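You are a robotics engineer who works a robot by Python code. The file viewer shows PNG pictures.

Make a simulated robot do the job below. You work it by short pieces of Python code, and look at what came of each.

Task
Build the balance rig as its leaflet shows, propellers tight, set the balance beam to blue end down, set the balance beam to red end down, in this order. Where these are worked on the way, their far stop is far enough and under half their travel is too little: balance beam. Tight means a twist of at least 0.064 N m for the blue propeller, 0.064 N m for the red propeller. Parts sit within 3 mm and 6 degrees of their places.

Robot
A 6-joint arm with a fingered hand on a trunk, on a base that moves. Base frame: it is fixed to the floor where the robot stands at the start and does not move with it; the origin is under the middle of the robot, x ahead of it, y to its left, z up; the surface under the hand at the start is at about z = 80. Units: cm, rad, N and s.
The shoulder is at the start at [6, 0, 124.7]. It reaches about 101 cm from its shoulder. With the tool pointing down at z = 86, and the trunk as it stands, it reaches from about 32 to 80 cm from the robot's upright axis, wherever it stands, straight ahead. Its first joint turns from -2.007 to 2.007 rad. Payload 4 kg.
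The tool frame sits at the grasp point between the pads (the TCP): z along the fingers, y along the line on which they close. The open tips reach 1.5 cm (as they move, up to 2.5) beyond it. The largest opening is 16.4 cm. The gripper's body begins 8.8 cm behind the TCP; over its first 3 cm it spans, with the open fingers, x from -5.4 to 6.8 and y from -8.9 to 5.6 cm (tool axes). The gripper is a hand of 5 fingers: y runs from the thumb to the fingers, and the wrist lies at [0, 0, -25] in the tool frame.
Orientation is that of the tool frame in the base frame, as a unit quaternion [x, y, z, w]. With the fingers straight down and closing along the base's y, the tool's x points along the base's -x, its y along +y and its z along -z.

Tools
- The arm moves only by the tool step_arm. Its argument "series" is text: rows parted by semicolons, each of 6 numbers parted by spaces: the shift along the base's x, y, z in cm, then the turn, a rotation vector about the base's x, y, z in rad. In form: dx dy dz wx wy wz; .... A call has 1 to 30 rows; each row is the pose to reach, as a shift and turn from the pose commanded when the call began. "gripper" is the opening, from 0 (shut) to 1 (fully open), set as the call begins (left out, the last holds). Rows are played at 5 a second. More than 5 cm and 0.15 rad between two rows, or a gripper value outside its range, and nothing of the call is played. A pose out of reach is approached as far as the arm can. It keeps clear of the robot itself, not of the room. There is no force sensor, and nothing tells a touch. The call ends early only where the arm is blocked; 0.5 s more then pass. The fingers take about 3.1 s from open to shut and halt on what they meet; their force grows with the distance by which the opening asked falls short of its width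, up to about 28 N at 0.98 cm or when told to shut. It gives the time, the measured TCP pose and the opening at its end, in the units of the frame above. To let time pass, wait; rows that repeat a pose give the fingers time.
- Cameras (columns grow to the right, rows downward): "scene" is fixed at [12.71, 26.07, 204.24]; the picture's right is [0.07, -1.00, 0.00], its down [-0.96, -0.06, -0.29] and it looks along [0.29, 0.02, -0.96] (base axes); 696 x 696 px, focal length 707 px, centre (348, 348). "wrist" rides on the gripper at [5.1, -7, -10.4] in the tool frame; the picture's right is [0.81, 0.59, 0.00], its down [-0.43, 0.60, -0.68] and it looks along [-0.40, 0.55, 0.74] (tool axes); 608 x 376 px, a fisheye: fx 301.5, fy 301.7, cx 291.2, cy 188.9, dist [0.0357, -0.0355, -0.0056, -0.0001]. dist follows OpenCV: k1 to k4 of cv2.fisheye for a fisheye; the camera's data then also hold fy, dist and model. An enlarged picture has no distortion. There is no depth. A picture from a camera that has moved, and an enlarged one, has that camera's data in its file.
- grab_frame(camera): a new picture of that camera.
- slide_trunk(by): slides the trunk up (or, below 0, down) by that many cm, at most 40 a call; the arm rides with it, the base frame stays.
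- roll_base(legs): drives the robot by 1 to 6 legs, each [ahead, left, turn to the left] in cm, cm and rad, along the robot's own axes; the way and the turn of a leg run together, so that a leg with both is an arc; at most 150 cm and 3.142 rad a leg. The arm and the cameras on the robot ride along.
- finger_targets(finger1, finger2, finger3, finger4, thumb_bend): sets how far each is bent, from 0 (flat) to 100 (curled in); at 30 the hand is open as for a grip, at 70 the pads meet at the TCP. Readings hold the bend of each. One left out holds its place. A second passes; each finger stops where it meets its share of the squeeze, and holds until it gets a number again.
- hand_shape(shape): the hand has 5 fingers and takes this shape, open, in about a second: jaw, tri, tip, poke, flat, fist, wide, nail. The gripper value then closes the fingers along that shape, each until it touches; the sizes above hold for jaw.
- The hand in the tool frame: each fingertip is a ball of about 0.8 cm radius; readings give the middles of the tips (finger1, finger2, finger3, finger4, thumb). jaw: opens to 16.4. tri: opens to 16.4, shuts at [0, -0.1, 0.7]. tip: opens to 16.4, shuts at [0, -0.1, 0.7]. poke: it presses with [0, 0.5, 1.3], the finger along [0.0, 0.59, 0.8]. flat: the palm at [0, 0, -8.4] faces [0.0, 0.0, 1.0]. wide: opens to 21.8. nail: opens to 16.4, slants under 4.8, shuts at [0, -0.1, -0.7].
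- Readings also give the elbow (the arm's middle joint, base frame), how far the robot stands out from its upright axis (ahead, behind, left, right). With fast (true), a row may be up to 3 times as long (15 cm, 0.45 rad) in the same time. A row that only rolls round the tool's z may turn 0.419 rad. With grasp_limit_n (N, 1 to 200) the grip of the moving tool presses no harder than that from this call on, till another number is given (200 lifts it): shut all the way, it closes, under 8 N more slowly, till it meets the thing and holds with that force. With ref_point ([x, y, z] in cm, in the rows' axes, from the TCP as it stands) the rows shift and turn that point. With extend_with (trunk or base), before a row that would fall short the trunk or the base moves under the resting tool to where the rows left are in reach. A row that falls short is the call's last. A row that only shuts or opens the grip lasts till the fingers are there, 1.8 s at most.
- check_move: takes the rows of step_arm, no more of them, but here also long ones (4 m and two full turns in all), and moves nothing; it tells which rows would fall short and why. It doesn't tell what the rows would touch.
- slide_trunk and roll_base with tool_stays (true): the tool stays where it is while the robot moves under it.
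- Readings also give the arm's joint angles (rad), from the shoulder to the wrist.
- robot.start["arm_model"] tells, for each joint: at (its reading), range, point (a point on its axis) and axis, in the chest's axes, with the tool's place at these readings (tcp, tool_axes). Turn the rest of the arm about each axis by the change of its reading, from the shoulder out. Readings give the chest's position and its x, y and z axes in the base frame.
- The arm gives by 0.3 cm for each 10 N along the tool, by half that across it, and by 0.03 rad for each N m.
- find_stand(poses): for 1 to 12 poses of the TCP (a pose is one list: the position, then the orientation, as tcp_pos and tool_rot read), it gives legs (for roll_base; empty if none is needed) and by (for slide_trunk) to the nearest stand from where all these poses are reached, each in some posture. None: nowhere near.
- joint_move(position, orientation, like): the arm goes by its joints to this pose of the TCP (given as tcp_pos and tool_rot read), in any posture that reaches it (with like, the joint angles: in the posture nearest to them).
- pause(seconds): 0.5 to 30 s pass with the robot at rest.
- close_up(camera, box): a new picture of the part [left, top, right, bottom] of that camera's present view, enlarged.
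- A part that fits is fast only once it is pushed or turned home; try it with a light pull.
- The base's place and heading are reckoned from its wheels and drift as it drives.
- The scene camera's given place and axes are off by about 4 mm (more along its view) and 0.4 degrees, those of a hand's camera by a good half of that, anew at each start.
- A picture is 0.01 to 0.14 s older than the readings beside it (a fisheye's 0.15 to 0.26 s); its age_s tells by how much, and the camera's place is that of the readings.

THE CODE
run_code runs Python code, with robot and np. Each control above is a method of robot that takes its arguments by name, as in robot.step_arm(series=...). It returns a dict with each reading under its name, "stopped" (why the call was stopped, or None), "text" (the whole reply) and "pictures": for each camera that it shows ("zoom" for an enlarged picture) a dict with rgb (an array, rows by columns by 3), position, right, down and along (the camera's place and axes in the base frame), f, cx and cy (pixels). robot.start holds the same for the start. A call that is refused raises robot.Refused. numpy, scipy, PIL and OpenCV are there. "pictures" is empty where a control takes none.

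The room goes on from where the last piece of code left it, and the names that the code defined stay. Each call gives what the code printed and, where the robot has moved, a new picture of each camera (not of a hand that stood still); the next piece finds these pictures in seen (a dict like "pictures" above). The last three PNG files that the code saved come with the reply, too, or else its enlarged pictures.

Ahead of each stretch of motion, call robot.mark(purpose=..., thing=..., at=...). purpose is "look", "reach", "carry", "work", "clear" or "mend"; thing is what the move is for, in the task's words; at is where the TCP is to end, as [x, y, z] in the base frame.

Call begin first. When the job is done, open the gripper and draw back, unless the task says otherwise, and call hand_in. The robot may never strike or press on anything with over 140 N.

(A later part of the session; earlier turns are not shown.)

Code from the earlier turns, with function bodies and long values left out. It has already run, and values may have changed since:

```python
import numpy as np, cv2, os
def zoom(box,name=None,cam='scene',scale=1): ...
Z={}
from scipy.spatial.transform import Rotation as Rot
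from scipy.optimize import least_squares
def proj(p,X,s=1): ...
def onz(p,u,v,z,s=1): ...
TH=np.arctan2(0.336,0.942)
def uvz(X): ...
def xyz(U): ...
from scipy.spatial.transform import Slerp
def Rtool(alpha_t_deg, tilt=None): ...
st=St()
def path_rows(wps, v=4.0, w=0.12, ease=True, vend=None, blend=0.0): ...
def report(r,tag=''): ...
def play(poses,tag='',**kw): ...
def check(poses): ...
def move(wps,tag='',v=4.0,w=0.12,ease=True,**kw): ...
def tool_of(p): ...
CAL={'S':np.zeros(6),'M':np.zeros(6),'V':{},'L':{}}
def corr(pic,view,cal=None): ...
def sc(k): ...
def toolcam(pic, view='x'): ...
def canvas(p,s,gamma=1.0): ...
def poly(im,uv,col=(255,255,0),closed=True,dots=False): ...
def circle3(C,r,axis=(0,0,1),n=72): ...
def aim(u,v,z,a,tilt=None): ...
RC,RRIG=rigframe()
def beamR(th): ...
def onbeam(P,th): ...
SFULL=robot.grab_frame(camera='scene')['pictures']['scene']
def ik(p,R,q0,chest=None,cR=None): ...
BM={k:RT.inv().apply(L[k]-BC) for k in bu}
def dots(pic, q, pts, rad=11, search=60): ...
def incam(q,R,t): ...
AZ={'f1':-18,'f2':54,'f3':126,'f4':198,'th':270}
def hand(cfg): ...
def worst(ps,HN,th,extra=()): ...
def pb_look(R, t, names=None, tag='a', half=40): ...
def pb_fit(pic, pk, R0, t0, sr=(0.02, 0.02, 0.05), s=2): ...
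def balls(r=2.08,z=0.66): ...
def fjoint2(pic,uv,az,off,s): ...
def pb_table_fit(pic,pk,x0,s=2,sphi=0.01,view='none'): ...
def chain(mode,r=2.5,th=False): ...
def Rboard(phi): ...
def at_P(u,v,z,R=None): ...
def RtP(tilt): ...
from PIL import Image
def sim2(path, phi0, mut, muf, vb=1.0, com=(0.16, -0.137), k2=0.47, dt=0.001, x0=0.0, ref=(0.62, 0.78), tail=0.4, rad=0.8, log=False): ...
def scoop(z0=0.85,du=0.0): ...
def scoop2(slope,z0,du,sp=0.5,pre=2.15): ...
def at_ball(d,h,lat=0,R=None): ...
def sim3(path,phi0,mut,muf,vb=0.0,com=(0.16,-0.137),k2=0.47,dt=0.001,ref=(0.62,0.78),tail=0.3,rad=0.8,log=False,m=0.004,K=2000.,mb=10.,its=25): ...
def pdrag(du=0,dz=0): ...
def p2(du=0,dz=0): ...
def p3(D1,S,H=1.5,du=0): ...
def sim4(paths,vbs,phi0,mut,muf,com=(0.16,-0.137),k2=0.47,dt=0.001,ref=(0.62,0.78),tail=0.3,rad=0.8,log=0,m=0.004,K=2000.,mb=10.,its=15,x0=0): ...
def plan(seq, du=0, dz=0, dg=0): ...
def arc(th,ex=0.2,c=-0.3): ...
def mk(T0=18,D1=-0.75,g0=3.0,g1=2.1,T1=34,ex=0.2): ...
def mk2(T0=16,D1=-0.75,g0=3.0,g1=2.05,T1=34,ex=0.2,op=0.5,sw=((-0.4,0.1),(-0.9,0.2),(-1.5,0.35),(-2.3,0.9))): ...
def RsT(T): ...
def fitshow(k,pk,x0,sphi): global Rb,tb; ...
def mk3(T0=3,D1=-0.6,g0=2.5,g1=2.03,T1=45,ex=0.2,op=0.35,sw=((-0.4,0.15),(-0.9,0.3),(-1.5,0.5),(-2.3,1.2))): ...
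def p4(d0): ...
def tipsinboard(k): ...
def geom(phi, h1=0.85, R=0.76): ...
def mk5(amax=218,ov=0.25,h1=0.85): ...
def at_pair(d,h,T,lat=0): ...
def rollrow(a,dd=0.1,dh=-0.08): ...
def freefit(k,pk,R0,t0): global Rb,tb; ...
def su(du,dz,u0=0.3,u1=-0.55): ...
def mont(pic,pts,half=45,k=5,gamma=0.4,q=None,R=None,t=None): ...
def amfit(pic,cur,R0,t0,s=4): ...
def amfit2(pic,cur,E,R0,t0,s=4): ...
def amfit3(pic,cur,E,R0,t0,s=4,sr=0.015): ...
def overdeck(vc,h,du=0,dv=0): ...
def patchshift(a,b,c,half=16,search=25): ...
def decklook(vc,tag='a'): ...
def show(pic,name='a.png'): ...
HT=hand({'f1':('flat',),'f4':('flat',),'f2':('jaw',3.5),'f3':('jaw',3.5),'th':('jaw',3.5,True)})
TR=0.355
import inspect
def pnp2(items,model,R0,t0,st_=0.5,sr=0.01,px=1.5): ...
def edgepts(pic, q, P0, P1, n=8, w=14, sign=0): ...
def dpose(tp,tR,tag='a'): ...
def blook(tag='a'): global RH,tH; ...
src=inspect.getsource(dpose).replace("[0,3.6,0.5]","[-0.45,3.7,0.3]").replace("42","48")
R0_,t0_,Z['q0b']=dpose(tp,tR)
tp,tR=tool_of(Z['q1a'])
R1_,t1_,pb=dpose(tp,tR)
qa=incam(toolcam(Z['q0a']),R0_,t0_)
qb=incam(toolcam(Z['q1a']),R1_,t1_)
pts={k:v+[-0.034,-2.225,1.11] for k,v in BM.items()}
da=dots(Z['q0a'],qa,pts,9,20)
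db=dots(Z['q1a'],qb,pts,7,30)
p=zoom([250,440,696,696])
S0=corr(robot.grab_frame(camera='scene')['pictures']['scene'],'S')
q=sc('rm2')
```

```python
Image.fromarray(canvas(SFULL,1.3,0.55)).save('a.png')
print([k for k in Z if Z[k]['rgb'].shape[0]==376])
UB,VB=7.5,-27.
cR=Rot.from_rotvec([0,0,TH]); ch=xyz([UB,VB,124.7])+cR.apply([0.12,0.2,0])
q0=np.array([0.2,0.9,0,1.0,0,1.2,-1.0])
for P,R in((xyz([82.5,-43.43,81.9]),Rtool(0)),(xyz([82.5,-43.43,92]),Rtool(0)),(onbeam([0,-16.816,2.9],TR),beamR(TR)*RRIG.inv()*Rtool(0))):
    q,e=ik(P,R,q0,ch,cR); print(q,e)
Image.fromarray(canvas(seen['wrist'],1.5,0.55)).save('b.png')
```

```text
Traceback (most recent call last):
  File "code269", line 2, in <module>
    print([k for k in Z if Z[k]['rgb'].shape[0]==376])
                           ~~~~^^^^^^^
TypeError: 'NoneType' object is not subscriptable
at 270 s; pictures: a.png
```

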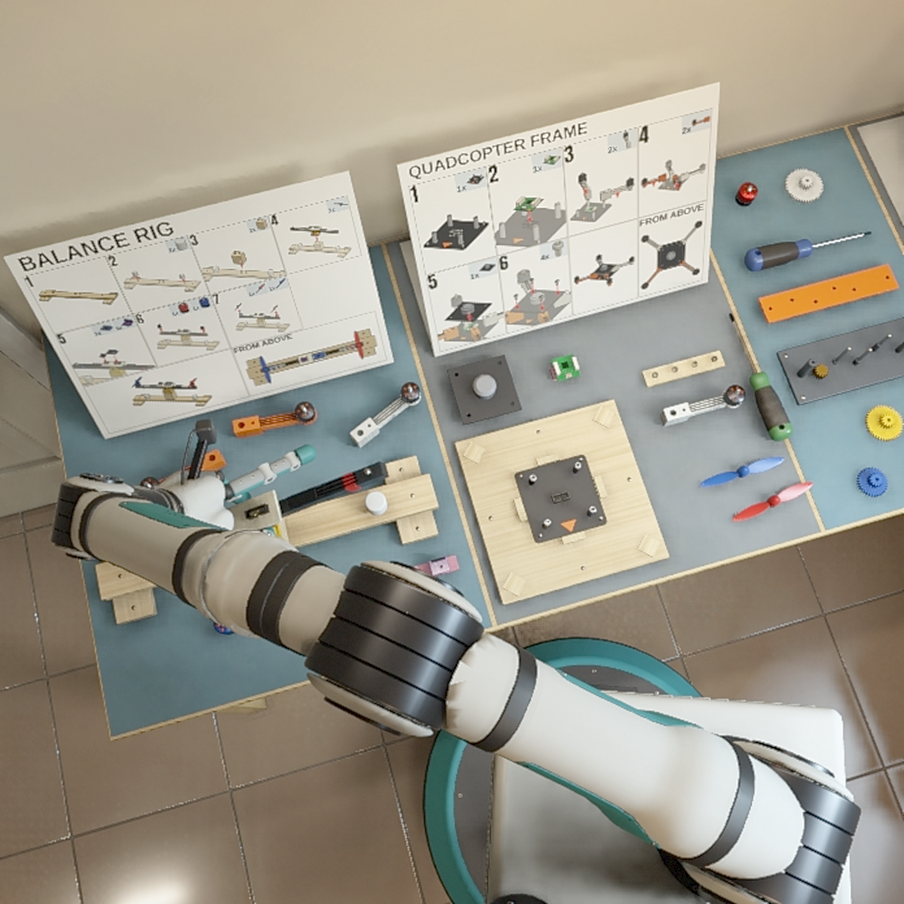

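```python
UB,VB=7.5,-27.
cR=Rot.from_rotvec([0,0,TH]); ch=xyz([UB,VB,124.7])+cR.apply([0.12,0.2,0])
q0=np.array([0.2,0.9,0,1.0,0,1.2,-1.0])
for P,R in((xyz([82.5,-43.43,81.9]),Rtool(0)),(xyz([82.5,-43.43,92]),Rtool(0)),(onbeam([0,-16.816,2.9],TR),beamR(TR)*RRIG.inv()*Rtool(0))):
    q,e=ik(P,R,q0,ch,cR); print(q,e)
# where the tool rides during the drive
D=xyz([UB,VB,0])[:2]; h=TH/2; leg=np.array([[np.cos(h),np.sin(h)],[-np.sin(h),np.cos(h)]])@D/(np.sin(h)/h); print(leg)
for s in np.linspace(0,1,6):
    a=TH*s; hh=a/2+1e-9; d=np.array([[np.cos(hh),-np.sin(hh)],[np.sin(hh),np.cos(hh)]])@leg*s*np.sin(hh)/hh
    Rb=Rot.from_rotvec([0,0,a]); p=Rb.apply(st.p)+np.r_[d,0]; R=Rb*st.R
    print(uvz(p),uvz(Rb.apply([17.5,20.7,0])+np.r_[d,0])[0].round(1),worst([(p,R)],HT,TR))
```

```text
[ 0.236  1.41   0.     0.763 -0.001  0.97  -0.235] 2.842170943040401e-14
[ 0.236  1.191  0.     0.915 -0.001  1.037 -0.235] 1.4210854715202004e-14
[-0.81   0.856  0.     1.733  0.71   0.378  0.168] 3.346656285430072e-12
[ 12.052 -25.451]
[50.821 32.137 99.979] 23.4 [(5.0, 'sock', 'th')]
[49.253 29.96  99.979] 23.2 [(5.2, 'sock', 'f2')]
[47.838 27.682 99.979] 23.2 [(5.9, 'sock', 'f2')]
[46.582 25.312 99.979] 23.6 [(7.1, 'sock', 'f2')]
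[45.491 22.862 99.979] 24.1 [(9.0, 'sock', 'f2')]
[44.571 20.342 99.979] 25.0 [(9.9, 'pegs', 'f3')]
at 270 s; pictures: none, as the robot has not moved
```

```python
RM=xyz([82.5,-43.43,81.9])
robot.mark(purpose='reach',thing='red motor',at=[float(x) for x in RM])
def roll(legs,tag='roll'):
    b0=np.array(st.last['robot x, y, heading'],float); p0=np.array(st.last['tcp_pos']); R0=Rot.from_quat(st.last['tool_rot'])
    r=robot.roll_base(legs=[[float(x) for x in l] for l in legs])
    b1=np.array(r['robot x, y, heading'],float); Rb=Rot.from_rotvec([0,0,b1[2]-b0[2]])
    st.p=Rb.apply(st.p-np.r_[b0[:2],0])+np.r_[b1[:2],0]; st.R=Rb*st.R
    report(r,tag); print('base',b1,uvz(np.r_[b1[:2],0]),r['text'][:300]); return r
r=roll([[leg[0],leg[1],TH]])
```

```text
roll t 272.6 stopped None uvz [ 44.246  19.361 100.11 ] err(uvz) [0.332 0.039 0.131] rot err [-0.005  0.002 -0.002] open 5.62
base [ 16.14  -24.19    0.349] [  7.075 -28.206   0.   ] time: 272.6
tcp_pos: [35.17, 33.1, 100.11]
tool_rot: [0.414, 0.894, 0.079, -0.15]
opening: 5.62
shape: tri
bend: [0.0, 57.0, 57.0, 0.0, 56.0]
fingertips: [[11.28, -3.64, -1.14], [1.96, 2.93, 0.53], [-2.15, 2.85, 0.67], [-11.28, -3.53, -1.09], [0.08, -3.5, 0.65]]
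joint angles: [-0.862, 0.571, 0.0, 1.
at 273 s; pictures: scene, wrist
```

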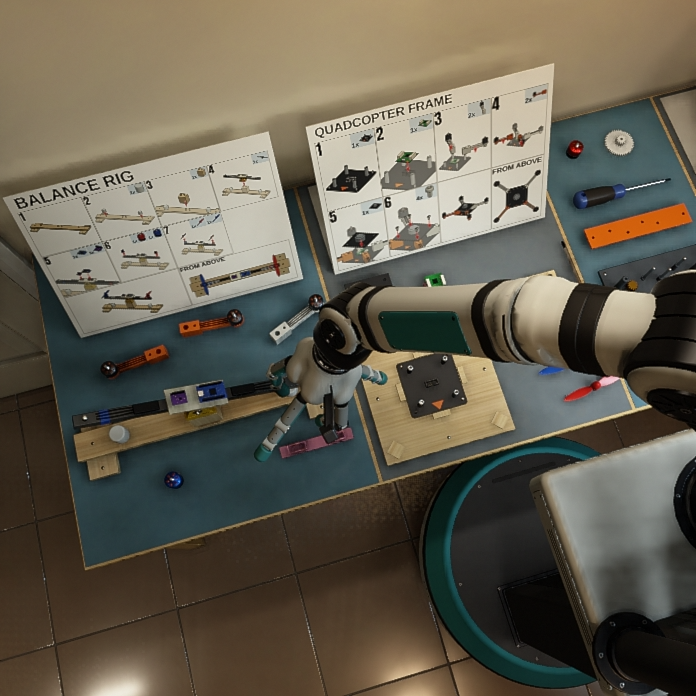

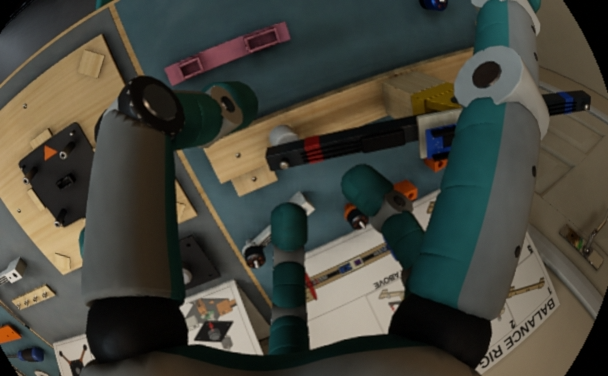

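```python
print(st.last['text'])
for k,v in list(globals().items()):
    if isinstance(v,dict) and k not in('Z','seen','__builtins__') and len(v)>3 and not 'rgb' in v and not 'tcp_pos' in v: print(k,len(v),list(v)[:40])
Z['r1']=robot.grab_frame(camera='wrist')['pictures']['wrist']
zoom([190,90,340,240],'a.png',cam='wrist',scale=1.5); zoom([0,30,130,280],'b.png',cam='wrist',scale=1.5)
```

```text
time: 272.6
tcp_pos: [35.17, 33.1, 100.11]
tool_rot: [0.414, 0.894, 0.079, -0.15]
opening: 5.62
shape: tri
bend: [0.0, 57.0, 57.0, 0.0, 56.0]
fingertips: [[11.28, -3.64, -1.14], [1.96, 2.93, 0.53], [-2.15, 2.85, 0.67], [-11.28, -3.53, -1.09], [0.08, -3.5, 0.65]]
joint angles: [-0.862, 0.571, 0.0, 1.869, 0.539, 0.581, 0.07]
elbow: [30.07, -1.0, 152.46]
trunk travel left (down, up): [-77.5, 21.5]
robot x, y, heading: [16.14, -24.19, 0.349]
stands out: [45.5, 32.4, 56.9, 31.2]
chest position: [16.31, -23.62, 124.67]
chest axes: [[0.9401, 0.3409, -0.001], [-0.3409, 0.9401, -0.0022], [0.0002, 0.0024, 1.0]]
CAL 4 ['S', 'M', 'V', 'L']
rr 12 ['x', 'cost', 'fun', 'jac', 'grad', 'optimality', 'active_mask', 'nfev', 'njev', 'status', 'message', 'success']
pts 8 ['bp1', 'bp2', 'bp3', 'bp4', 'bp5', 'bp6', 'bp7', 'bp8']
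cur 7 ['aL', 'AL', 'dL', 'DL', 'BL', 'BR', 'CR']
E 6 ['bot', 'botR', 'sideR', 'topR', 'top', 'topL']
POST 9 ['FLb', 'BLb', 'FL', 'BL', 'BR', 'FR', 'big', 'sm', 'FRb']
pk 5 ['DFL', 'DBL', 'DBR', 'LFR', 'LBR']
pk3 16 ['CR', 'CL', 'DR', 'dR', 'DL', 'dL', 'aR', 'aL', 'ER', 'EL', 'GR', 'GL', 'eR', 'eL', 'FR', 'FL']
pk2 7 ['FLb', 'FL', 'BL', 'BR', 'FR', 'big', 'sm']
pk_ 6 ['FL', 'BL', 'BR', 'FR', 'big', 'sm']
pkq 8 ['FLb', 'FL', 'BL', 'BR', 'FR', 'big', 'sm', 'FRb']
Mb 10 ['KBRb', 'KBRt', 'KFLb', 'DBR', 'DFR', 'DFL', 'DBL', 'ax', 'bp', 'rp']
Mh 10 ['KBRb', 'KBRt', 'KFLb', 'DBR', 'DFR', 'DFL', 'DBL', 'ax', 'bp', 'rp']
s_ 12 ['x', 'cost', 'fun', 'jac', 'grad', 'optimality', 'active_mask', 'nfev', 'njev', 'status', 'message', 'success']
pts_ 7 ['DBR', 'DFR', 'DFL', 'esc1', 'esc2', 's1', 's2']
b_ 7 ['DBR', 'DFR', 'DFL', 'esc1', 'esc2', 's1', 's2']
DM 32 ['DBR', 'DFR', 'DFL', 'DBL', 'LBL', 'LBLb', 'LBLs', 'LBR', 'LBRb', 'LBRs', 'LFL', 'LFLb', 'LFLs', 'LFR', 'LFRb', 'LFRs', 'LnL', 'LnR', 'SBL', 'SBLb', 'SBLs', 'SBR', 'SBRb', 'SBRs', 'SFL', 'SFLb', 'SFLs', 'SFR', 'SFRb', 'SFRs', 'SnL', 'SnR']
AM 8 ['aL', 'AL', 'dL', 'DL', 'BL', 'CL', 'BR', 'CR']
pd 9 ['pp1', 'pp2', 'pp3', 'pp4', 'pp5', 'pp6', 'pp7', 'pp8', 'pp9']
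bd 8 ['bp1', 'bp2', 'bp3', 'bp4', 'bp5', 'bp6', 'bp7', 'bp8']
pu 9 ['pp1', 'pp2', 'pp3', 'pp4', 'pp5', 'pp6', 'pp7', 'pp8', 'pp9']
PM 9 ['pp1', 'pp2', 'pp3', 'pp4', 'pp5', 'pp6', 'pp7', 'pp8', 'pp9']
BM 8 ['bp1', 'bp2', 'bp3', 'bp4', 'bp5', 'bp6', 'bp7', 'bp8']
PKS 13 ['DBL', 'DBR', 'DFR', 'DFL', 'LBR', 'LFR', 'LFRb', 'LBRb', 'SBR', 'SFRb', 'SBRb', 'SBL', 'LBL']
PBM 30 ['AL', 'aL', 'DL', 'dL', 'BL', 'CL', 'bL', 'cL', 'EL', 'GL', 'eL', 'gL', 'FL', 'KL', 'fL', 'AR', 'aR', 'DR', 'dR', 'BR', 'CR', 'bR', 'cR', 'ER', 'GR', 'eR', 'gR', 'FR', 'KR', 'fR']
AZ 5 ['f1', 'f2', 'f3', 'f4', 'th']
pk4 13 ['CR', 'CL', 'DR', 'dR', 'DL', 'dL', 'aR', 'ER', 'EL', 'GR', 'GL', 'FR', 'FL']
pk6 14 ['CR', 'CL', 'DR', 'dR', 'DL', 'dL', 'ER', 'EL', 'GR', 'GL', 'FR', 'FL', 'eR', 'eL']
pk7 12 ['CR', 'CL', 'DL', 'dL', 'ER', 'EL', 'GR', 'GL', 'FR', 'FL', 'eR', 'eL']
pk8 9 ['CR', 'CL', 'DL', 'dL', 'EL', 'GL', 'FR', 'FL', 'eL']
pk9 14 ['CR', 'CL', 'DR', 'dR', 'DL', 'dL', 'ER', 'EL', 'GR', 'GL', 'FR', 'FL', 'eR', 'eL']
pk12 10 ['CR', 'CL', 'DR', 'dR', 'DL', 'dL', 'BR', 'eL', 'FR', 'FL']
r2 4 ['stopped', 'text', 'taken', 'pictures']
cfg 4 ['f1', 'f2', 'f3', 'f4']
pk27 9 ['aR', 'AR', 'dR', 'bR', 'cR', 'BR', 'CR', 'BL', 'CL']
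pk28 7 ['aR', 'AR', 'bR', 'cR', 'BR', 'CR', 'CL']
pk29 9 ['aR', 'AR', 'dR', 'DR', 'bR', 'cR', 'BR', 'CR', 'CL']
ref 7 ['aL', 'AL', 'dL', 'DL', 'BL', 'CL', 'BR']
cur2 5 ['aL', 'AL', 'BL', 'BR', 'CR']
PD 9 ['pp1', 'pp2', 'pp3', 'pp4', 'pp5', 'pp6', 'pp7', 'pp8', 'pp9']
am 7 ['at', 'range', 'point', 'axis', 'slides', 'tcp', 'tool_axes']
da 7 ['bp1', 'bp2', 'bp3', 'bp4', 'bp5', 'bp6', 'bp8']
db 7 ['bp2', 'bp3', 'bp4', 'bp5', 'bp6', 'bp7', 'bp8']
at 273 s; pictures: a.png, b.png
```

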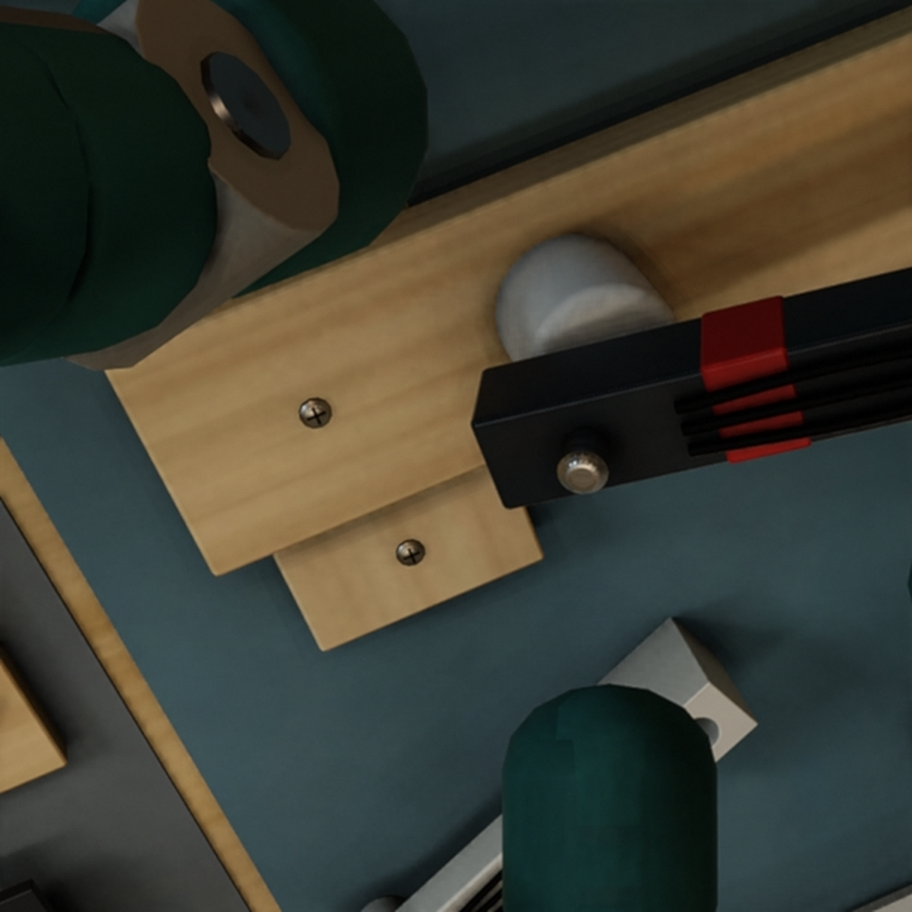

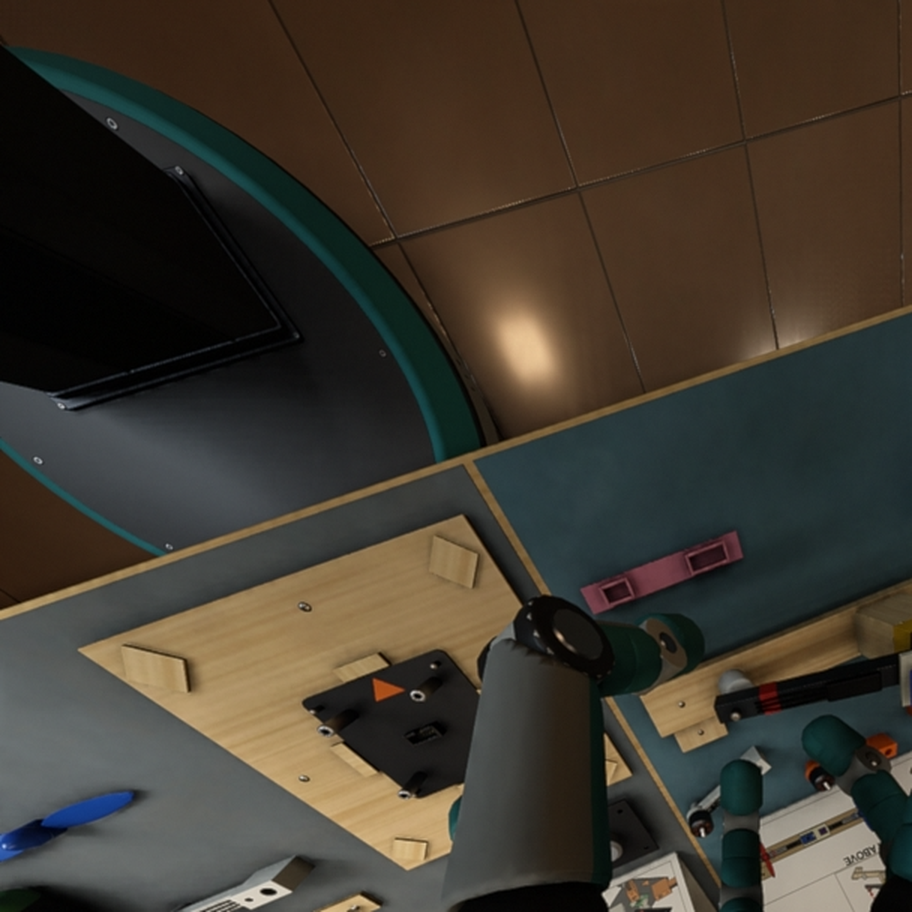

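```python
print({k:uvz(v).round(2).tolist() for k,v in CAL['L'].items()})
Z['r1a']=zoom([190,90,340,240],cam='wrist'); Z['r1b']=zoom([0,30,130,280],cam='wrist')
for k,nm in(('r1a','a'),('r1b','b')):
    q=corr(Z[k],'x'); im=canvas(Z[k],1.5,0.7)
    L=dict(CAL['L']); L['peg']=onbeam([0,-16.816,1.854],TR)
    for n,X in L.items():
        u=proj(q,X,1.5)
        if np.dot(X-q['position'],q['along'])>0 and 0<u[0]<912 and 0<u[1]<912:
            cv2.circle(im,(int(u[0]),int(u[1])),4,(255,255,0),1); cv2.putText(im,n,(int(u[0])+6,int(u[1])),0,0.5,(255,255,0)); print(k,n,u)
    Image.fromarray(im).save(nm+'.png')
```

```text
{'DBL': [67.1, -11.37, 86.11], 'DBR': [68.16, -20.75, 86.13], 'DFL': [63.21, -11.77, 86.11], 'DFR': [64.2, -21.13, 86.13], 'KAX': [63.76, -16.89, 82.98], 'KFLb': [63.43, -14.0, 79.99], 'KFLt': [63.44, -13.98, 81.77], 'KFRb': [63.91, -18.94, 79.98], 'KFRt': [63.92, -18.93, 81.8], 'QBL': [52.48, 40.0, 88.23], 'QBR': [52.47, 35.06, 88.24], 'QBRb': [52.48, 35.05, 82.81], 'QFR': [48.51, 35.05, 88.23], 'axle': [63.08, -14.68, 84.1], 'bBL': [41.87, 26.17, 81.32], 'bFL': [39.14, 26.2, 81.4], 'bFR': [39.15, 21.81, 81.39], 'bp1': [40.03, 22.41, 81.44], 'bp2': [40.5, 22.83, 81.44], 'bp3': [40.68, 22.64, 81.44], 'bp4': [40.68, 24.64, 81.44], 'bpeg': [66.25, -31.41, 85.49], 'bshaft': [40.75, 45.68, 83.26], 'dBR': [67.51, -19.18, 86.12], 'dFR': [63.58, -19.38, 86.12], 'fBR': [56.26, 15.53, 81.27], 'fFLb': [44.81, 20.41, 80.01], 'fFLt': [44.77, 20.48, 81.26], 'fFRt': [44.81, 15.53, 81.26], 'gFL': [44.73, 59.5, 81.28], 'gFR': [44.74, 54.62, 81.26], 'jBR': [56.78, -13.69, 80.73], 'js1': [45.09, -12.0, 80.86], 'js2': [55.07, -1.98, 80.86], 'kFRb': [63.47, -17.16, 80.0], 'kFRt': [63.5, -17.14, 81.96], 'lc': [73.31, -27.08, 85.93], 'lj': [70.44, -22.05, 81.05], 'lm1': [71.34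, -31.07, 82.48], 'lm2': [71.31, -23.13, 82.48], 'lsB': [54.78, 57.08, 81.42], 'lsF': [46.17, 57.09, 81.42], 'lsM': [50.44, 57.54, 82.92], 'oBR': [65.74, -59.36, 81.46], 'oFLb': [61.79, 44.76, 80.0], 'oFR': [61.78, -59.35, 81.46], 'oFRb': [62.48, 41.41, 80.0], 'oh': [63.76, -58.35, 81.47], 'pBL': [41.49, 17.66, 81.33], 'pFL': [39.56, 17.68, 81.4], 'pFR': [39.54, 15.34, 81.4], 'pegB': [50.47, 38.83, 84.15], 'pegL': [50.48, 52.57, 83.73], 'pegS': [50.5, 36.24, 84.09], 'pin1': [40.75, -6.32, 81.88], 'pin2': [49.42, -6.31, 81.83], 'plBL': [52.73, 60.46, 82.75], 'plFL': [48.11, 60.52, 82.61], 'poBL': [36.04, 42.28, 85.43], 'poBR': [36.12, 37.33, 85.43], 'poBig': [34.06, 41.09, 86.85], 'poFL': [32.08, 42.22, 85.43], 'poFLb': [32.08, 42.21, 79.98], 'poFR': [32.17, 37.27, 85.4], 'poFRb': [32.16, 37.26, 79.98], 'poSm': [34.11, 38.48, 86.83], 'pp1': [39.88, 16.83, 81.46], 'pp2': [40.78, 16.15, 81.46], 'pp3': [40.83, 16.94, 81.46], 'pp4': [40.25, 15.64, 81.46], 'rsB': [54.8, 18.01, 81.41], 'rsF': [46.2, 18.0, 81.42], 'rsM': [50.5, 17.54, 82.92], 'rshaft': [82.89, -43.79, 82.67], 's1': [58.67, -29.48, 81.3], 's2': [58.67, -26.49, 81.29], 's3': [58.65, -23.5, 81.29], 's4': [58.64, -20.48, 81.29], 'so1': [41.89, -5.19, 83.8], 'so2': [48.27, -5.18, 83.8], 'so3': [48.26, 1.19, 83.79], 'stBL': [59.83, -19.09, 80.5], 'stBR': [59.84, -30.89, 80.48], 'stFL': [57.47, -19.09, 80.48], 'stFR': [57.5, -30.93, 80.49], 'tri1': [41.65, -3.11, 81.21], 'uBR': [40.88, 25.36, 81.7], 'uFL': [40.13, 26.21, 81.86], 'wBL': [61.51, 23.49, 82.7], 'wFL': [60.01, 22.68, 82.63], 'wFLb': [59.91, 22.79, 80.02], 'wh': [61.12, 22.16, 82.75], 'pp5': [40.36, 15.78, 81.46], 'pp6': [40.0, 16.17, 81.46], 'pp7': [40.27, 16.63, 81.46], 'pp8': [40.28, 16.91, 81.46], 'pp9': [40.51, 16.79, 81.46], 'bp5': [40.99, 22.84, 81.44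], 'bp6': [41.46, 22.86, 81.44], 'bp7': [40.72, 25.26, 81.44], 'bp8': [40.91, 24.44, 81.44]}
r1a fBR [347.693 636.148]
r1a fFLt [367.611   9.65 ]
r1a fFRt [ 95.29  119.082]
r1a rsB [436.083 536.963]
r1a rsF [266.223 143.731]
r1a rsM [347.042 397.632]
r1a wBL [781.012 709.329]
r1a wFL [729.942 671.155]
r1a wFLb [694.764 604.67 ]
r1a wh [722.403 721.436]
r1a peg [611.06  447.599]
r1b KFLb [463.441 896.725]
r1b KFLt [457.531 911.11 ]
r1b QBR [900.068 667.51 ]
r1b QBRb [863.558 649.356]
r1b QFR [898.841 621.865]
r1b bBL [744.844 563.458]
r1b bFL [735.528 525.225]
r1b bFR [682.042 545.255]
r1b bp1 [693.752 555.175]
r1b bp2 [700.95  559.774]
r1b bp3 [699.546 563.196]
r1b bp4 [723.221 554.12 ]
r1b fBR [688.565 749.454]
r1b fFLb [689.662 620.992]
r1b fFLt [692.572 623.434]
r1b fFRt [637.795 645.447]
r1b jBR [413.497 867.092]
r1b js1 [311.469 775.979]
r1b js2 [516.883 808.256]
r1b kFRb [435.679 909.15 ]
r1b oFRb [903.735 699.462]
r1b pBL [644.078 596.372]
r1b pFL [632.97  570.295]
r1b pFR [603.276 581.057]
r1b pegB [906.98  617.816]
r1b pegS [881.423 628.341]
r1b pin1 [321.187 708.492]
r1b pin2 [421.407 792.401]
r1b poBR [897.626 412.205]
r1b poFLb [907.361 336.757]
r1b poFR [894.7   322.481]
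r1b poFRb [845.535 359.587]
r1b pp1 [624.33  578.846]
r1b pp2 [621.523 594.212]
r1b pp3 [631.629 591.286]
r1b pp4 [611.843 589.528]
r1b rsB [706.345 729.503]
r1b rsF [672.177 650.405]
r1b rsM [688.434 701.476]
r1b s4 [357.992 911.011]
r1b so1 [334.33  727.798]
r1b so2 [411.881 792.065]
r1b so3 [490.336 760.118]
r1b stBL [387.036 904.034]
r1b stFL [366.312 891.826]
r1b tri1 [382.994 698.133]
r1b uBR [733.271 553.9  ]
r1b uFL [741.034 539.68 ]
r1b wBL [775.726 764.174]
r1b wFL [765.454 756.495]
r1b wFLb [758.378 743.122]
r1b wh [763.937 766.609]
r1b pp5 [614.256 590.336]
r1b pp6 [616.775 583.599]
r1b pp7 [624.275 585.207]
r1b pp8 [627.909 584.041]
r1b pp9 [627.7   587.675]
r1b bp5 [703.319 566.397]
r1b bp6 [705.559 572.681]
r1b bp7 [730.579 551.948]
r1b bp8 [721.787 558.168]
r1b peg [741.541 711.527]
at 273 s; pictures: a.png, b.png
```

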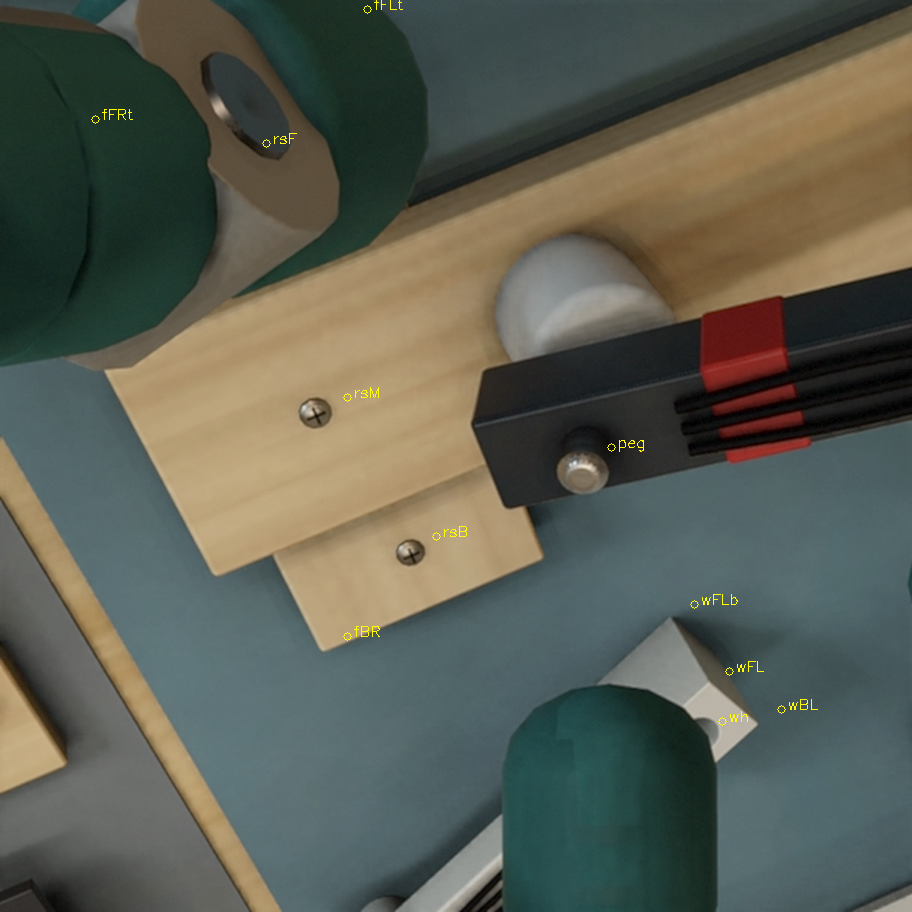

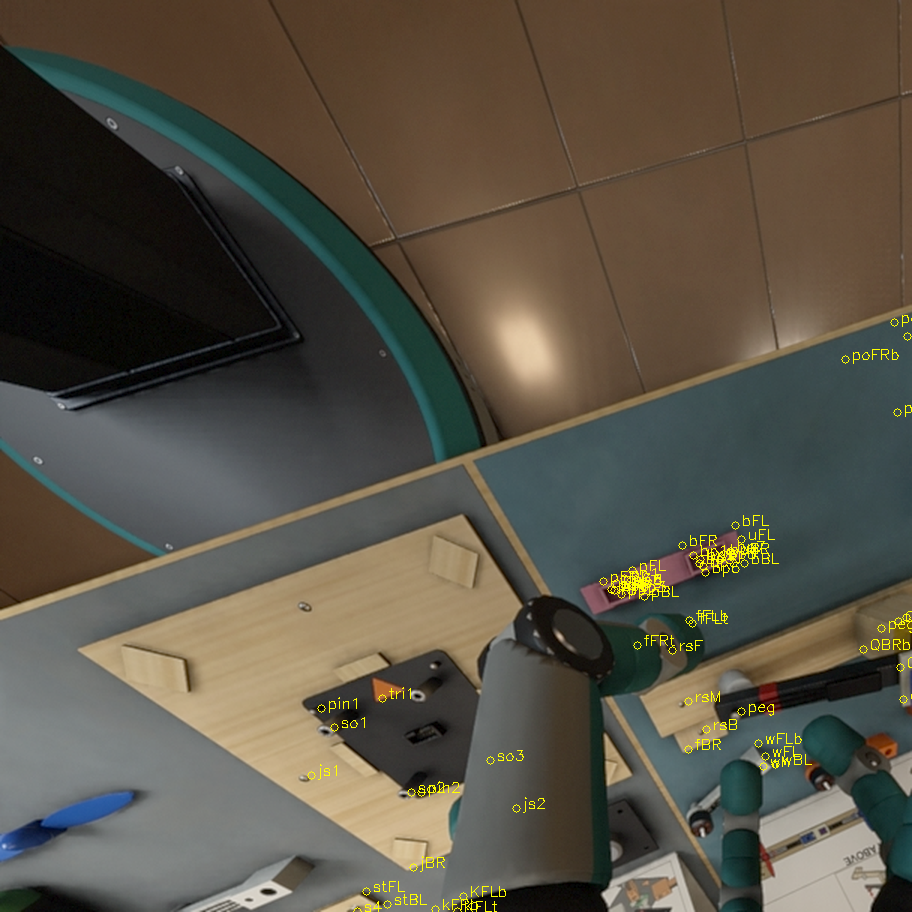

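```python
L=CAL['L']
def loc3(items,e0=None,st_=(1,1,0.15),sr=(0.003,0.003,0.01),px=1.2):
    # items: (picture, scale, [(X, (u,v))]); gives the true pose of the tool
    def f(e):
        cal=dict(CAL); cal['V']={'t':e}
        return np.r_[np.concatenate([(np.atleast_2d(proj(corr(p,'t',cal),np.array([a for a,b in pk]),s))-np.array([b for a,b in pk],float)).ravel()/px for p,s,pk in items]),e[:3]/np.array(st_),e[3:]/np.array(sr)]
    r=least_squares(f,np.zeros(6),x_scale=[1,1,1,.02,.02,.02],loss='soft_l1'); sd=np.sqrt(np.diag(np.linalg.inv(r.jac.T@r.jac)))
    print('loc',uvz(r.x[:3]),r.x[3:],'res',(r.fun[:-6]*px).round(1),'sd',sd); return r.x
e=loc3([(Z['r1a'],1.5,[(L['rsM'],(315.5,413)),(L['rsB'],(410.5,552.5)),(L['fBR'],(323,651)),(L['wBL'],(758,723)),(L['wFLb'],(672,617))]),(Z['r1b'],1.5,[(L['js1'],(303.5,778.5)),(L['jBR'],(408,869))])])
CAL['V']['r1']=e
q=corr(Z['r1a'],'r1'); print('peg',uvz(onz(q,583/1.5,476/1.5,onbeam([0,-16.816,1.854],TR)[2])),uvz(onbeam([0,-16.816,1.854],TR)),proj(q,onbeam([0,-16.816,1.854],TR),1.5))
class DRF: pass
def setdrift(e,pic):
    tp,_=tool_of(pic); DRF.R=Rot.from_rotvec([0,0,e[5]]); DRF.t=(tp+np.r_[e[:2],0])-DRF.R.apply(tp)
def rk(p,R=None):
    # true -> reckoned
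    pp=DRF.R.inv().apply(np.array(p)-DRF.t); return pp if R is None else (pp,DRF.R.inv()*R)
def tr(p,R=None):
    pp=DRF.R.apply(np.array(p))+DRF.t; return pp if R is None else (pp,DRF.R*R)
def aimr(u,v,z,a,tilt=None): return rk(*aim(u,v,z,a,tilt))
setdrift(e,Z['r1a'])
print(uvz(rk(RM)),uvz(RM))
```

```text
loc [-0.027  0.623 -0.063] [-0.001 -0.    -0.   ] res [ 1.8  0.4 -0.6 -1.2 -1.1 -0.6 -0.1  0.1  0.3  0.7  0.6  1.  -0.3  1.1] sd [0.055 0.07  0.069 0.002 0.003 0.002]
peg [50.718 21.163 88.202] [50.505 21.129 88.202] [577.261 465.973]
[ 82.537 -44.047  81.9  ] [ 82.5  -43.43  81.9 ]
at 273 s; pictures: none, as the robot has not moved
```

```python
from scipy.interpolate import BSpline
def smooth(wps,n=40):
    # quadratic B-spline through the control polygon: rounded corners
    P=np.array([st.p]+[a for a,b in wps]); Rs=Rot.concatenate([st.R]+[b for a,b in wps]); m=len(P); k=min(2,m-1)
    kn=np.r_[[0]*k,np.linspace(0,1,m-k+1),[1]*k]; t=np.linspace(0,1,n+1)[1:]
    pos=BSpline(kn,P,k)(t); idx=np.clip(BSpline(kn,np.arange(m,dtype=float),k)(t),0,m-1); sl=Slerp(np.arange(m),Rs)
    return [(p,sl(i)) for p,i in zip(pos,idx)]
def HJ(r): return hand({k:('pad',r,k=='th') for k in AZ})
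def qleaf(ps,HN):
    # least clearance to the quadcopter leaflet's right edge and the wall
    out=[]
    for p,R in ps:
        p,R=tr(p,R); H=HN[0]; U=uvz(R.apply(H[:,:3])+p); a=np.array([70.7,80.]); d=np.array([15.5,25.6]); n_=np.array([-d[1],d[0]])/np.linalg.norm(d)
        front=(U[:,[0,2]]-a)@n_; side=-33.25-U[:,1]; top=U[:,2]-105.7
        out.append((round(float((np.maximum(np.maximum(front,side),top)-H[:,3]).min()),1),round(float((90.3-U[:,0]-H[:,3]).min()),1)))
    return out
R0r=aimr(0,0,0,0)[1]
wps=[aimr(52,-5,100,0),aimr(62,-43.4,98,0),aimr(80,-43.5,95,0),aimr(82.3,-43.43,88.0,0)]
ps=path_rows(smooth(wps),4.5,0.13); print(len(ps),check(ps)); print(qleaf(ps,HJ(3.4)))
r=robot.hand_shape(shape='jaw'); report(r,'jaw')
r=play(ps,'hover',gripper=0.3); print(r['fingertips'])
Z['r2']=robot.grab_frame(camera='wrist')['pictures']['wrist']
c=proj(corr(Z['r2'],'r1'),xyz([82.5,-43.43,82])); Z['r2z']=zoom([int(c[0]-50),int(c[1]-50),int(c[0]+50),int(c[1]+50)],'a.png',cam='wrist',scale=1.5)
```

```text
22 every row is in reach
fingertips at the last pose, as now bent (base frame): [[85.3, -4.2, 89.1], [94.7, -10.8, 87.5], [96.0, -14.7, 87.4], [93.0, -25.5, 89.2], [89.2, -14.8, 87.5]]
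[(27.4, 38.1), (26.6, 37.5), (25.6, 36.7), (24.7, 35.6), (23.8, 34.5), (22.9, 33.5), (22.0, 32.4), (21.0, 31.3), (19.9, 30.2), (18.8, 29.0), (17.8, 27.9), (16.7, 26.8), (15.5, 25.5), (13.9, 23.9), (12.0, 21.8), (9.4, 19.1), (6.0, 15.4), (5.6, 11.3), (3.9, 7.3), (3.4, 4.0), (3.4, 2.5), (3.3, 2.0)]
jaw t 273.4 stopped None uvz [ 44.241  19.405 100.09 ] err(uvz) [0.327 0.083 0.111] rot err [-0.005  0.002 -0.002] open 16.31
hover t 278.9 stopped None uvz [ 82.475 -43.9    88.26 ] err(uvz) [0.109 0.147 0.41 ] rot err [-0.008  0.001 -0.005] open 4.89
[[3.04, -0.98, 0.78], [1.94, 2.67, 0.73], [-1.87, 2.71, 0.69], [-3.01, -1.04, 0.51], [0.02, -3.2, 0.74]]
at 279 s; pictures: scene, wrist, a.png
```

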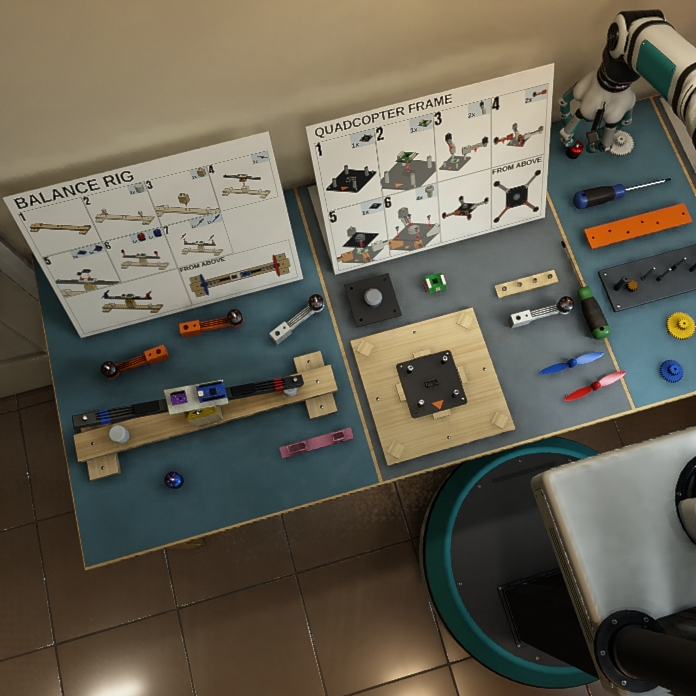

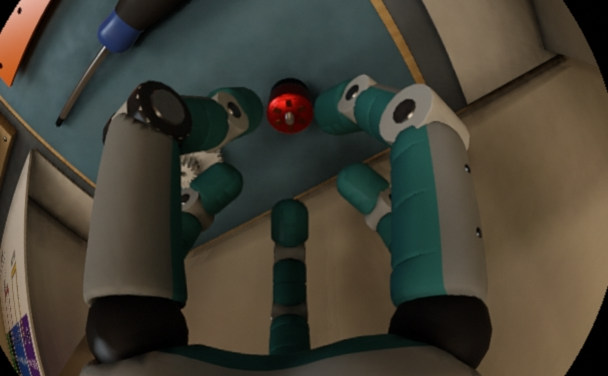

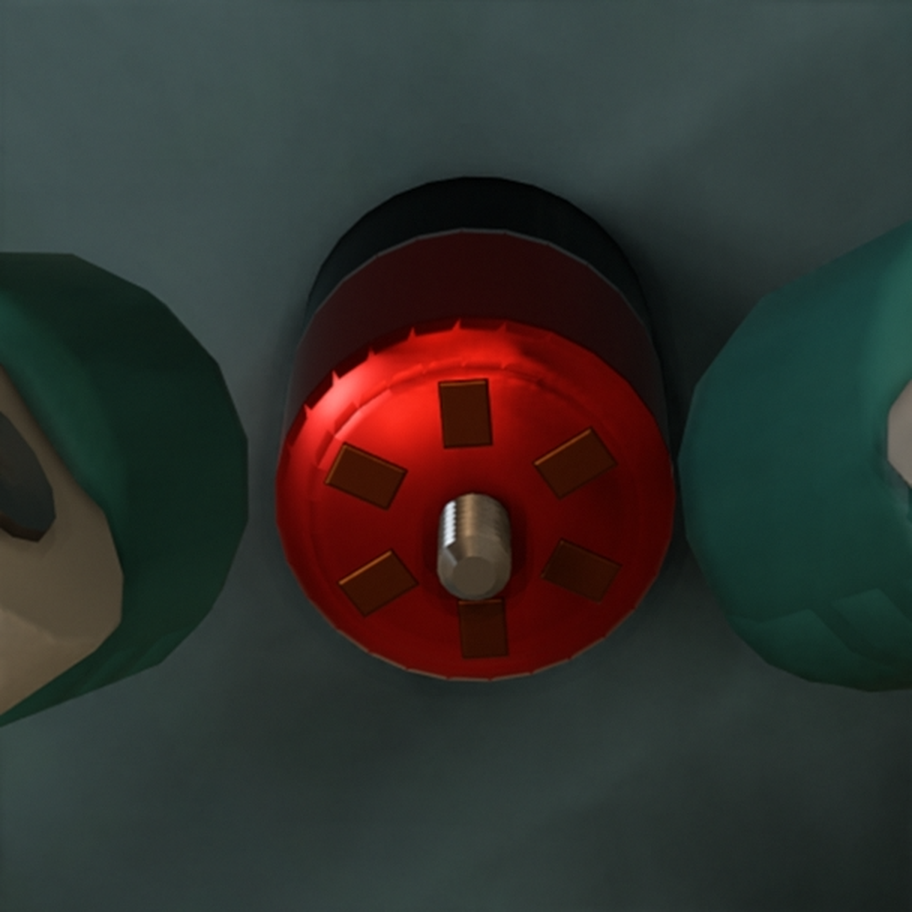

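```python
SL={'A':[(438.5,381),(487,379),(492.5,445),(444,447)],'B':[(534,463),(592,429),(617,464),(560,497)],'C':[(541,574),(561,540),(621,565),(600,602)],
'D':[(459,601),(504,599),(508,656),(463,658)],'E':[(338,582),(393,551),(418,583),(364,617)],'F':[(324,482),(344,444),(408,473),(389,508)]}
rimT=[(276,505),(290,572),(345,640),(410,671),(480,681),(560,663),(630,612),(666,550),(675,490),(475,323),(372,350),(560,335)]
rimL=[(472,229),(380,252),(330,295),(560,247),(620,295)]; rimB=[(472,177),(400,192),(345,228),(555,192),(612,235),(308,310),(648,300)]
q=corr(Z['r2z'],'x'); qs=sc('rm2')
def cdist(q,s,C,ax,r,pts):
    c=proj(q,circle3(C,r,ax,240) if 'n' in inspect.signature(circle3).parameters and False else np.array([C+r*(np.cos(t)*EA(ax)[0]+np.sin(t)*EA(ax)[1]) for t in np.linspace(0,2*np.pi,181)]),s)
    out=[]; m=c[:-1].mean(0)
    for p in np.array(pts,float):
        i=np.argmin(np.linalg.norm(c[:-1]+c[1:]-2*p,axis=1)); t=c[i+1]-c[i]; n=np.array([t[1],-t[0]])/np.linalg.norm(t)
        if n@(c[i]-m)<0: n=-n
        out.append(n@(p-c[i]))
    return np.array(out)
def EA(ax):
    ax=np.array(ax,float); a=np.cross(ax,[0.3,1,0.01]); a/=np.linalg.norm(a); return a,np.cross(ax,a)
zz=np.array([0,0,1.])
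def f(x):
    cx,cy,ph,rs,hs,hsh,R,hT,hL,rb,sx,sy=x; C=np.array([cx,cy,80.04]); out=[]
    for i,k in enumerate('ABCDEF'):
        a=ph-i*np.pi/3; out+=list(proj(q,C+[rs*np.cos(a),rs*np.sin(a),hs],1.5)-np.mean(SL[k],0))
    out+=list(proj(q,C+[0,0,hsh],1.5)-[475,577.5])
    out+=list(cdist(q,1.5,C+[0,0,hT],zz,R,rimT))+list(cdist(q,1.5,C+[0,0,hL],zz,R,rimL))+list(cdist(q,1.5,C,zz,rb,rimB))
    Cs=np.array([sx,sy,80.04])
    out+=list(proj(qs,Cs+[0,0,hsh],1.2)-[453,297])+list(cdist(qs,1.2,Cs+[0,0,hT],zz,R,[(289,340),(420,229),(564,352),(430,463),(520,262),(325,262)]))+list(cdist(qs,1.2,Cs,zz,rb,[(222,475),(360,597),(260,555),(450,565)]))+list(cdist(qs,1.2,Cs+[0,0,hL],zz,R,[(247,415),(400,546),(300,513)]))
    return np.array(out)
c0=rk(xyz([82.5,-43.43,0])); cs=xyz([82.5,-43.43,0])
s=least_squares(f,[c0[0],c0[1],TH+np.radians(144),0.85,2.5,3.3,1.4,2.25,0.8,1.35,cs[0],cs[1]],x_scale=0.1,diff_step=None,jac='3-point')
print(s.x,np.abs(s.fun).max(),s.fun.round(1)); print('reckoned',uvz([s.x[0],s.x[1],0]),'scene',uvz([s.x[10],s.x[11],0]))
MOT=dict(zip('rs hs hsh R hT hL rb'.split(),s.x[3:10])); MC=np.array([s.x[0],s.x[1],80.04]); MPH=s.x[2]
tp,tR=tool_of(Z['r2z']); print('tool',uvz(tp),'cmd',uvz(st.p),'rot',uvz((tR*Rtool(0).inv()).as_rotvec()))
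```

```text
[ 92.494 -13.633   2.924   0.832   2.735   3.438   1.392   2.548   1.059   1.35   92.216 -13.173] 3.86822737257313 [ 0.3  0.5 -0.3 -0.3  0.3  0.4  0.1 -0.4 -0.1  0.1 -0.3 -0.2 -0.6 -1.4  0.7  2.7  2.7  0.1 -0.  -1.  -1.6 -0.4  1.8 -1.4 -2.3  3.9 -0.   1.3 -0.5  0.6 -1.8
 -1.7  0.   2.9  0.8  0.9 -2.2  2.2  2.3 -0.6  1.6 -3.6 -1.4 -2.7  1.5 -2.8 -1.3 -0.6 -1.7 -0.8  0.   0.5 -0.7]
reckoned [ 82.538 -43.914   0.   ] scene [ 82.431 -43.388   0.   ]
tool [ 82.558 -43.891  88.209] cmd [ 82.367 -44.047  87.85 ] rot [-0.006  0.    -0.004]
at 279 s; pictures: none, as the robot has not moved
```

```python
tgt=xyz([82.42,-44.06,82.35])
r=move([(tgt,st.R)],'down',v=1.6,gripper=0.26)
MM={k:np.array([MOT['rs']*np.cos(MPH-i*np.pi/3),MOT['rs']*np.sin(MPH-i*np.pi/3),MOT['hs']]) for i,k in enumerate('ABCDEF')}; MM['S']=np.array([0,0,MOT['hsh']])
def motdraw(im,q,s,R,t,col=(255,255,0)):
    ax=R.apply([0,0,1.])
    for h,r_ in((0,MOT['rb']),(MOT['hL'],MOT['R']),(MOT['hT'],MOT['R']),(MOT['hsh'],0.15)): poly(im,proj(q,circle3(t+ax*h,r_,ax),s),col)
    for k in 'ABCDEF':
        u=proj(q,R.apply(MM[k])+t,s); cv2.circle(im,(int(round(u[0])),int(round(u[1]))),3,col,1)
Z['r3z']=zoom([240,110,340,210],cam='wrist'); im=canvas(Z['r3z'],1.5,0.6); motdraw(im,corr(Z['r3z'],'x'),1.5,Rot.identity(),MC); Image.fromarray(im).save('a.png'); print(r['fingertips'])
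```

```text
down t 280.5 stopped None uvz [ 82.654 -43.963  82.43 ] err(uvz) [0.234 0.097 0.08 ] rot err [-0.008  0.004 -0.005] open 4.22
[[2.75, -0.92, 0.72], [1.73, 2.36, 0.77], [-1.67, 2.38, 0.7], [-2.78, -0.88, 0.63], [0.06, -2.91, 0.64]]
at 281 s; pictures: scene, wrist, a.png
```

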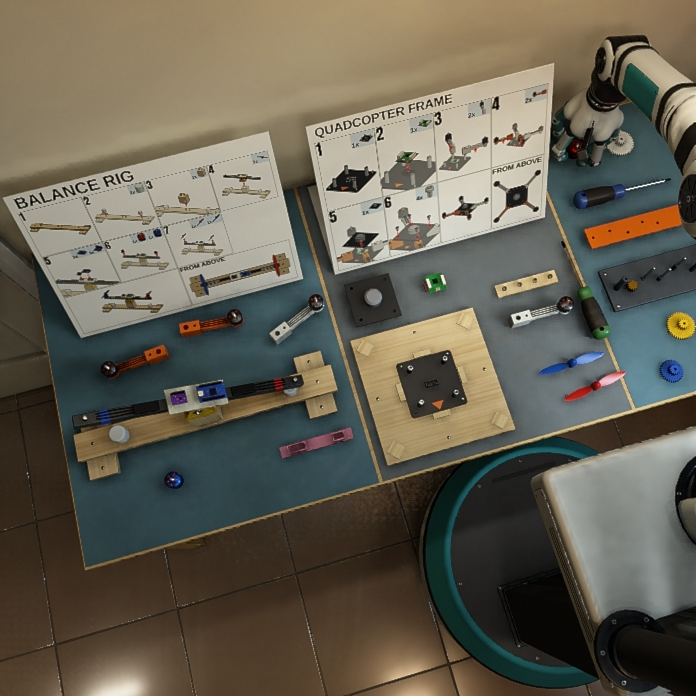

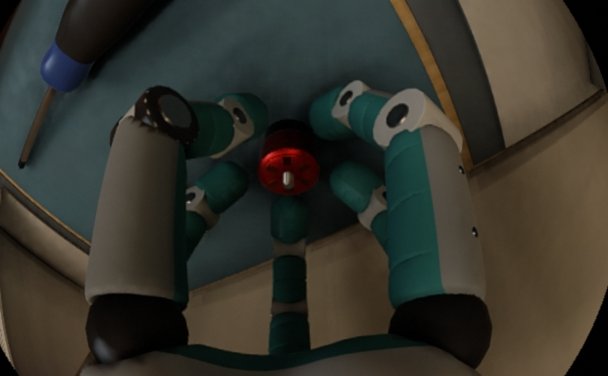

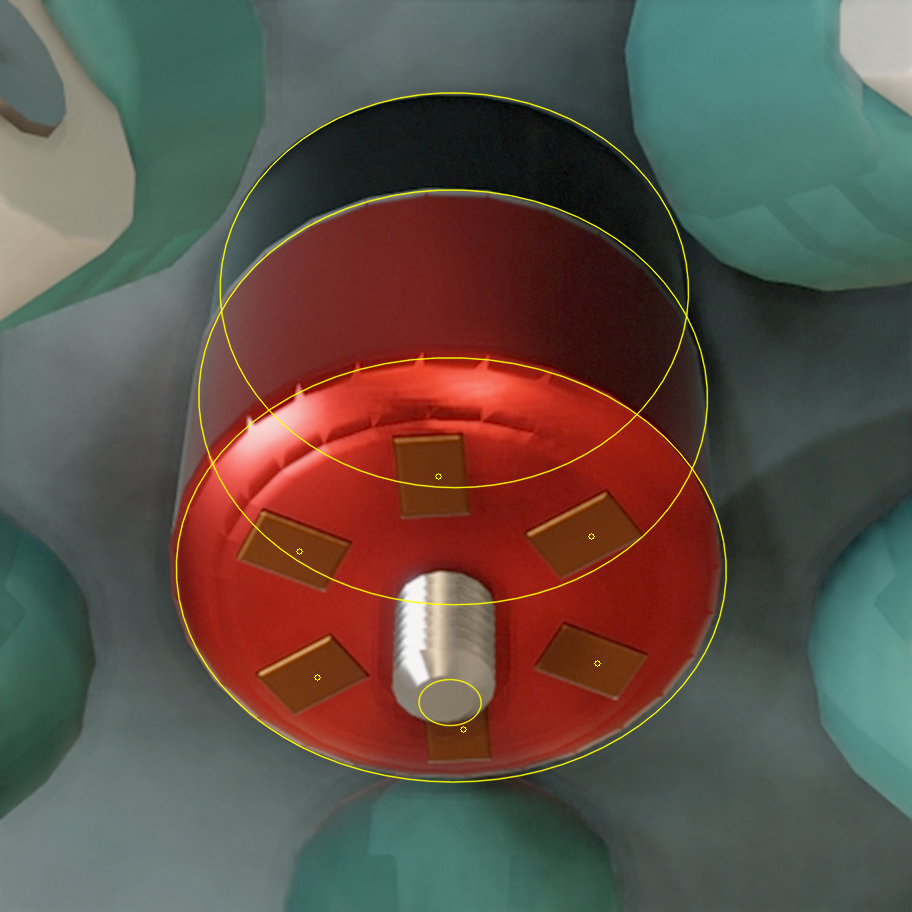

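```python
r=play([(st.p+xyz([-0.08,0.03,0]),st.R)],'close',gripper=0.0); print(r['fingertips'],r['bend'])
Z['r4z']=zoom([240,110,340,210],cam='wrist'); im=canvas(Z['r4z'],1.5,0.6); motdraw(im,corr(Z['r4z'],'x'),1.5,Rot.identity(),MC); Image.fromarray(im).save('a.png')
```

```text
close t 281.8 stopped None uvz [ 82.654 -43.963  82.45 ] err(uvz) [0.314 0.067 0.1  ] rot err [-0.008  0.001 -0.005] open 2.24
[[1.9, -0.57, 0.65], [1.05, 1.39, 0.69], [-1.13, 1.5, 0.75], [-1.77, -0.53, 0.64], [0.01, -1.97, 0.76]] [64.0, 65.0, 65.0, 65.0, 64.0]
at 282 s; pictures: scene, wrist, a.png
```

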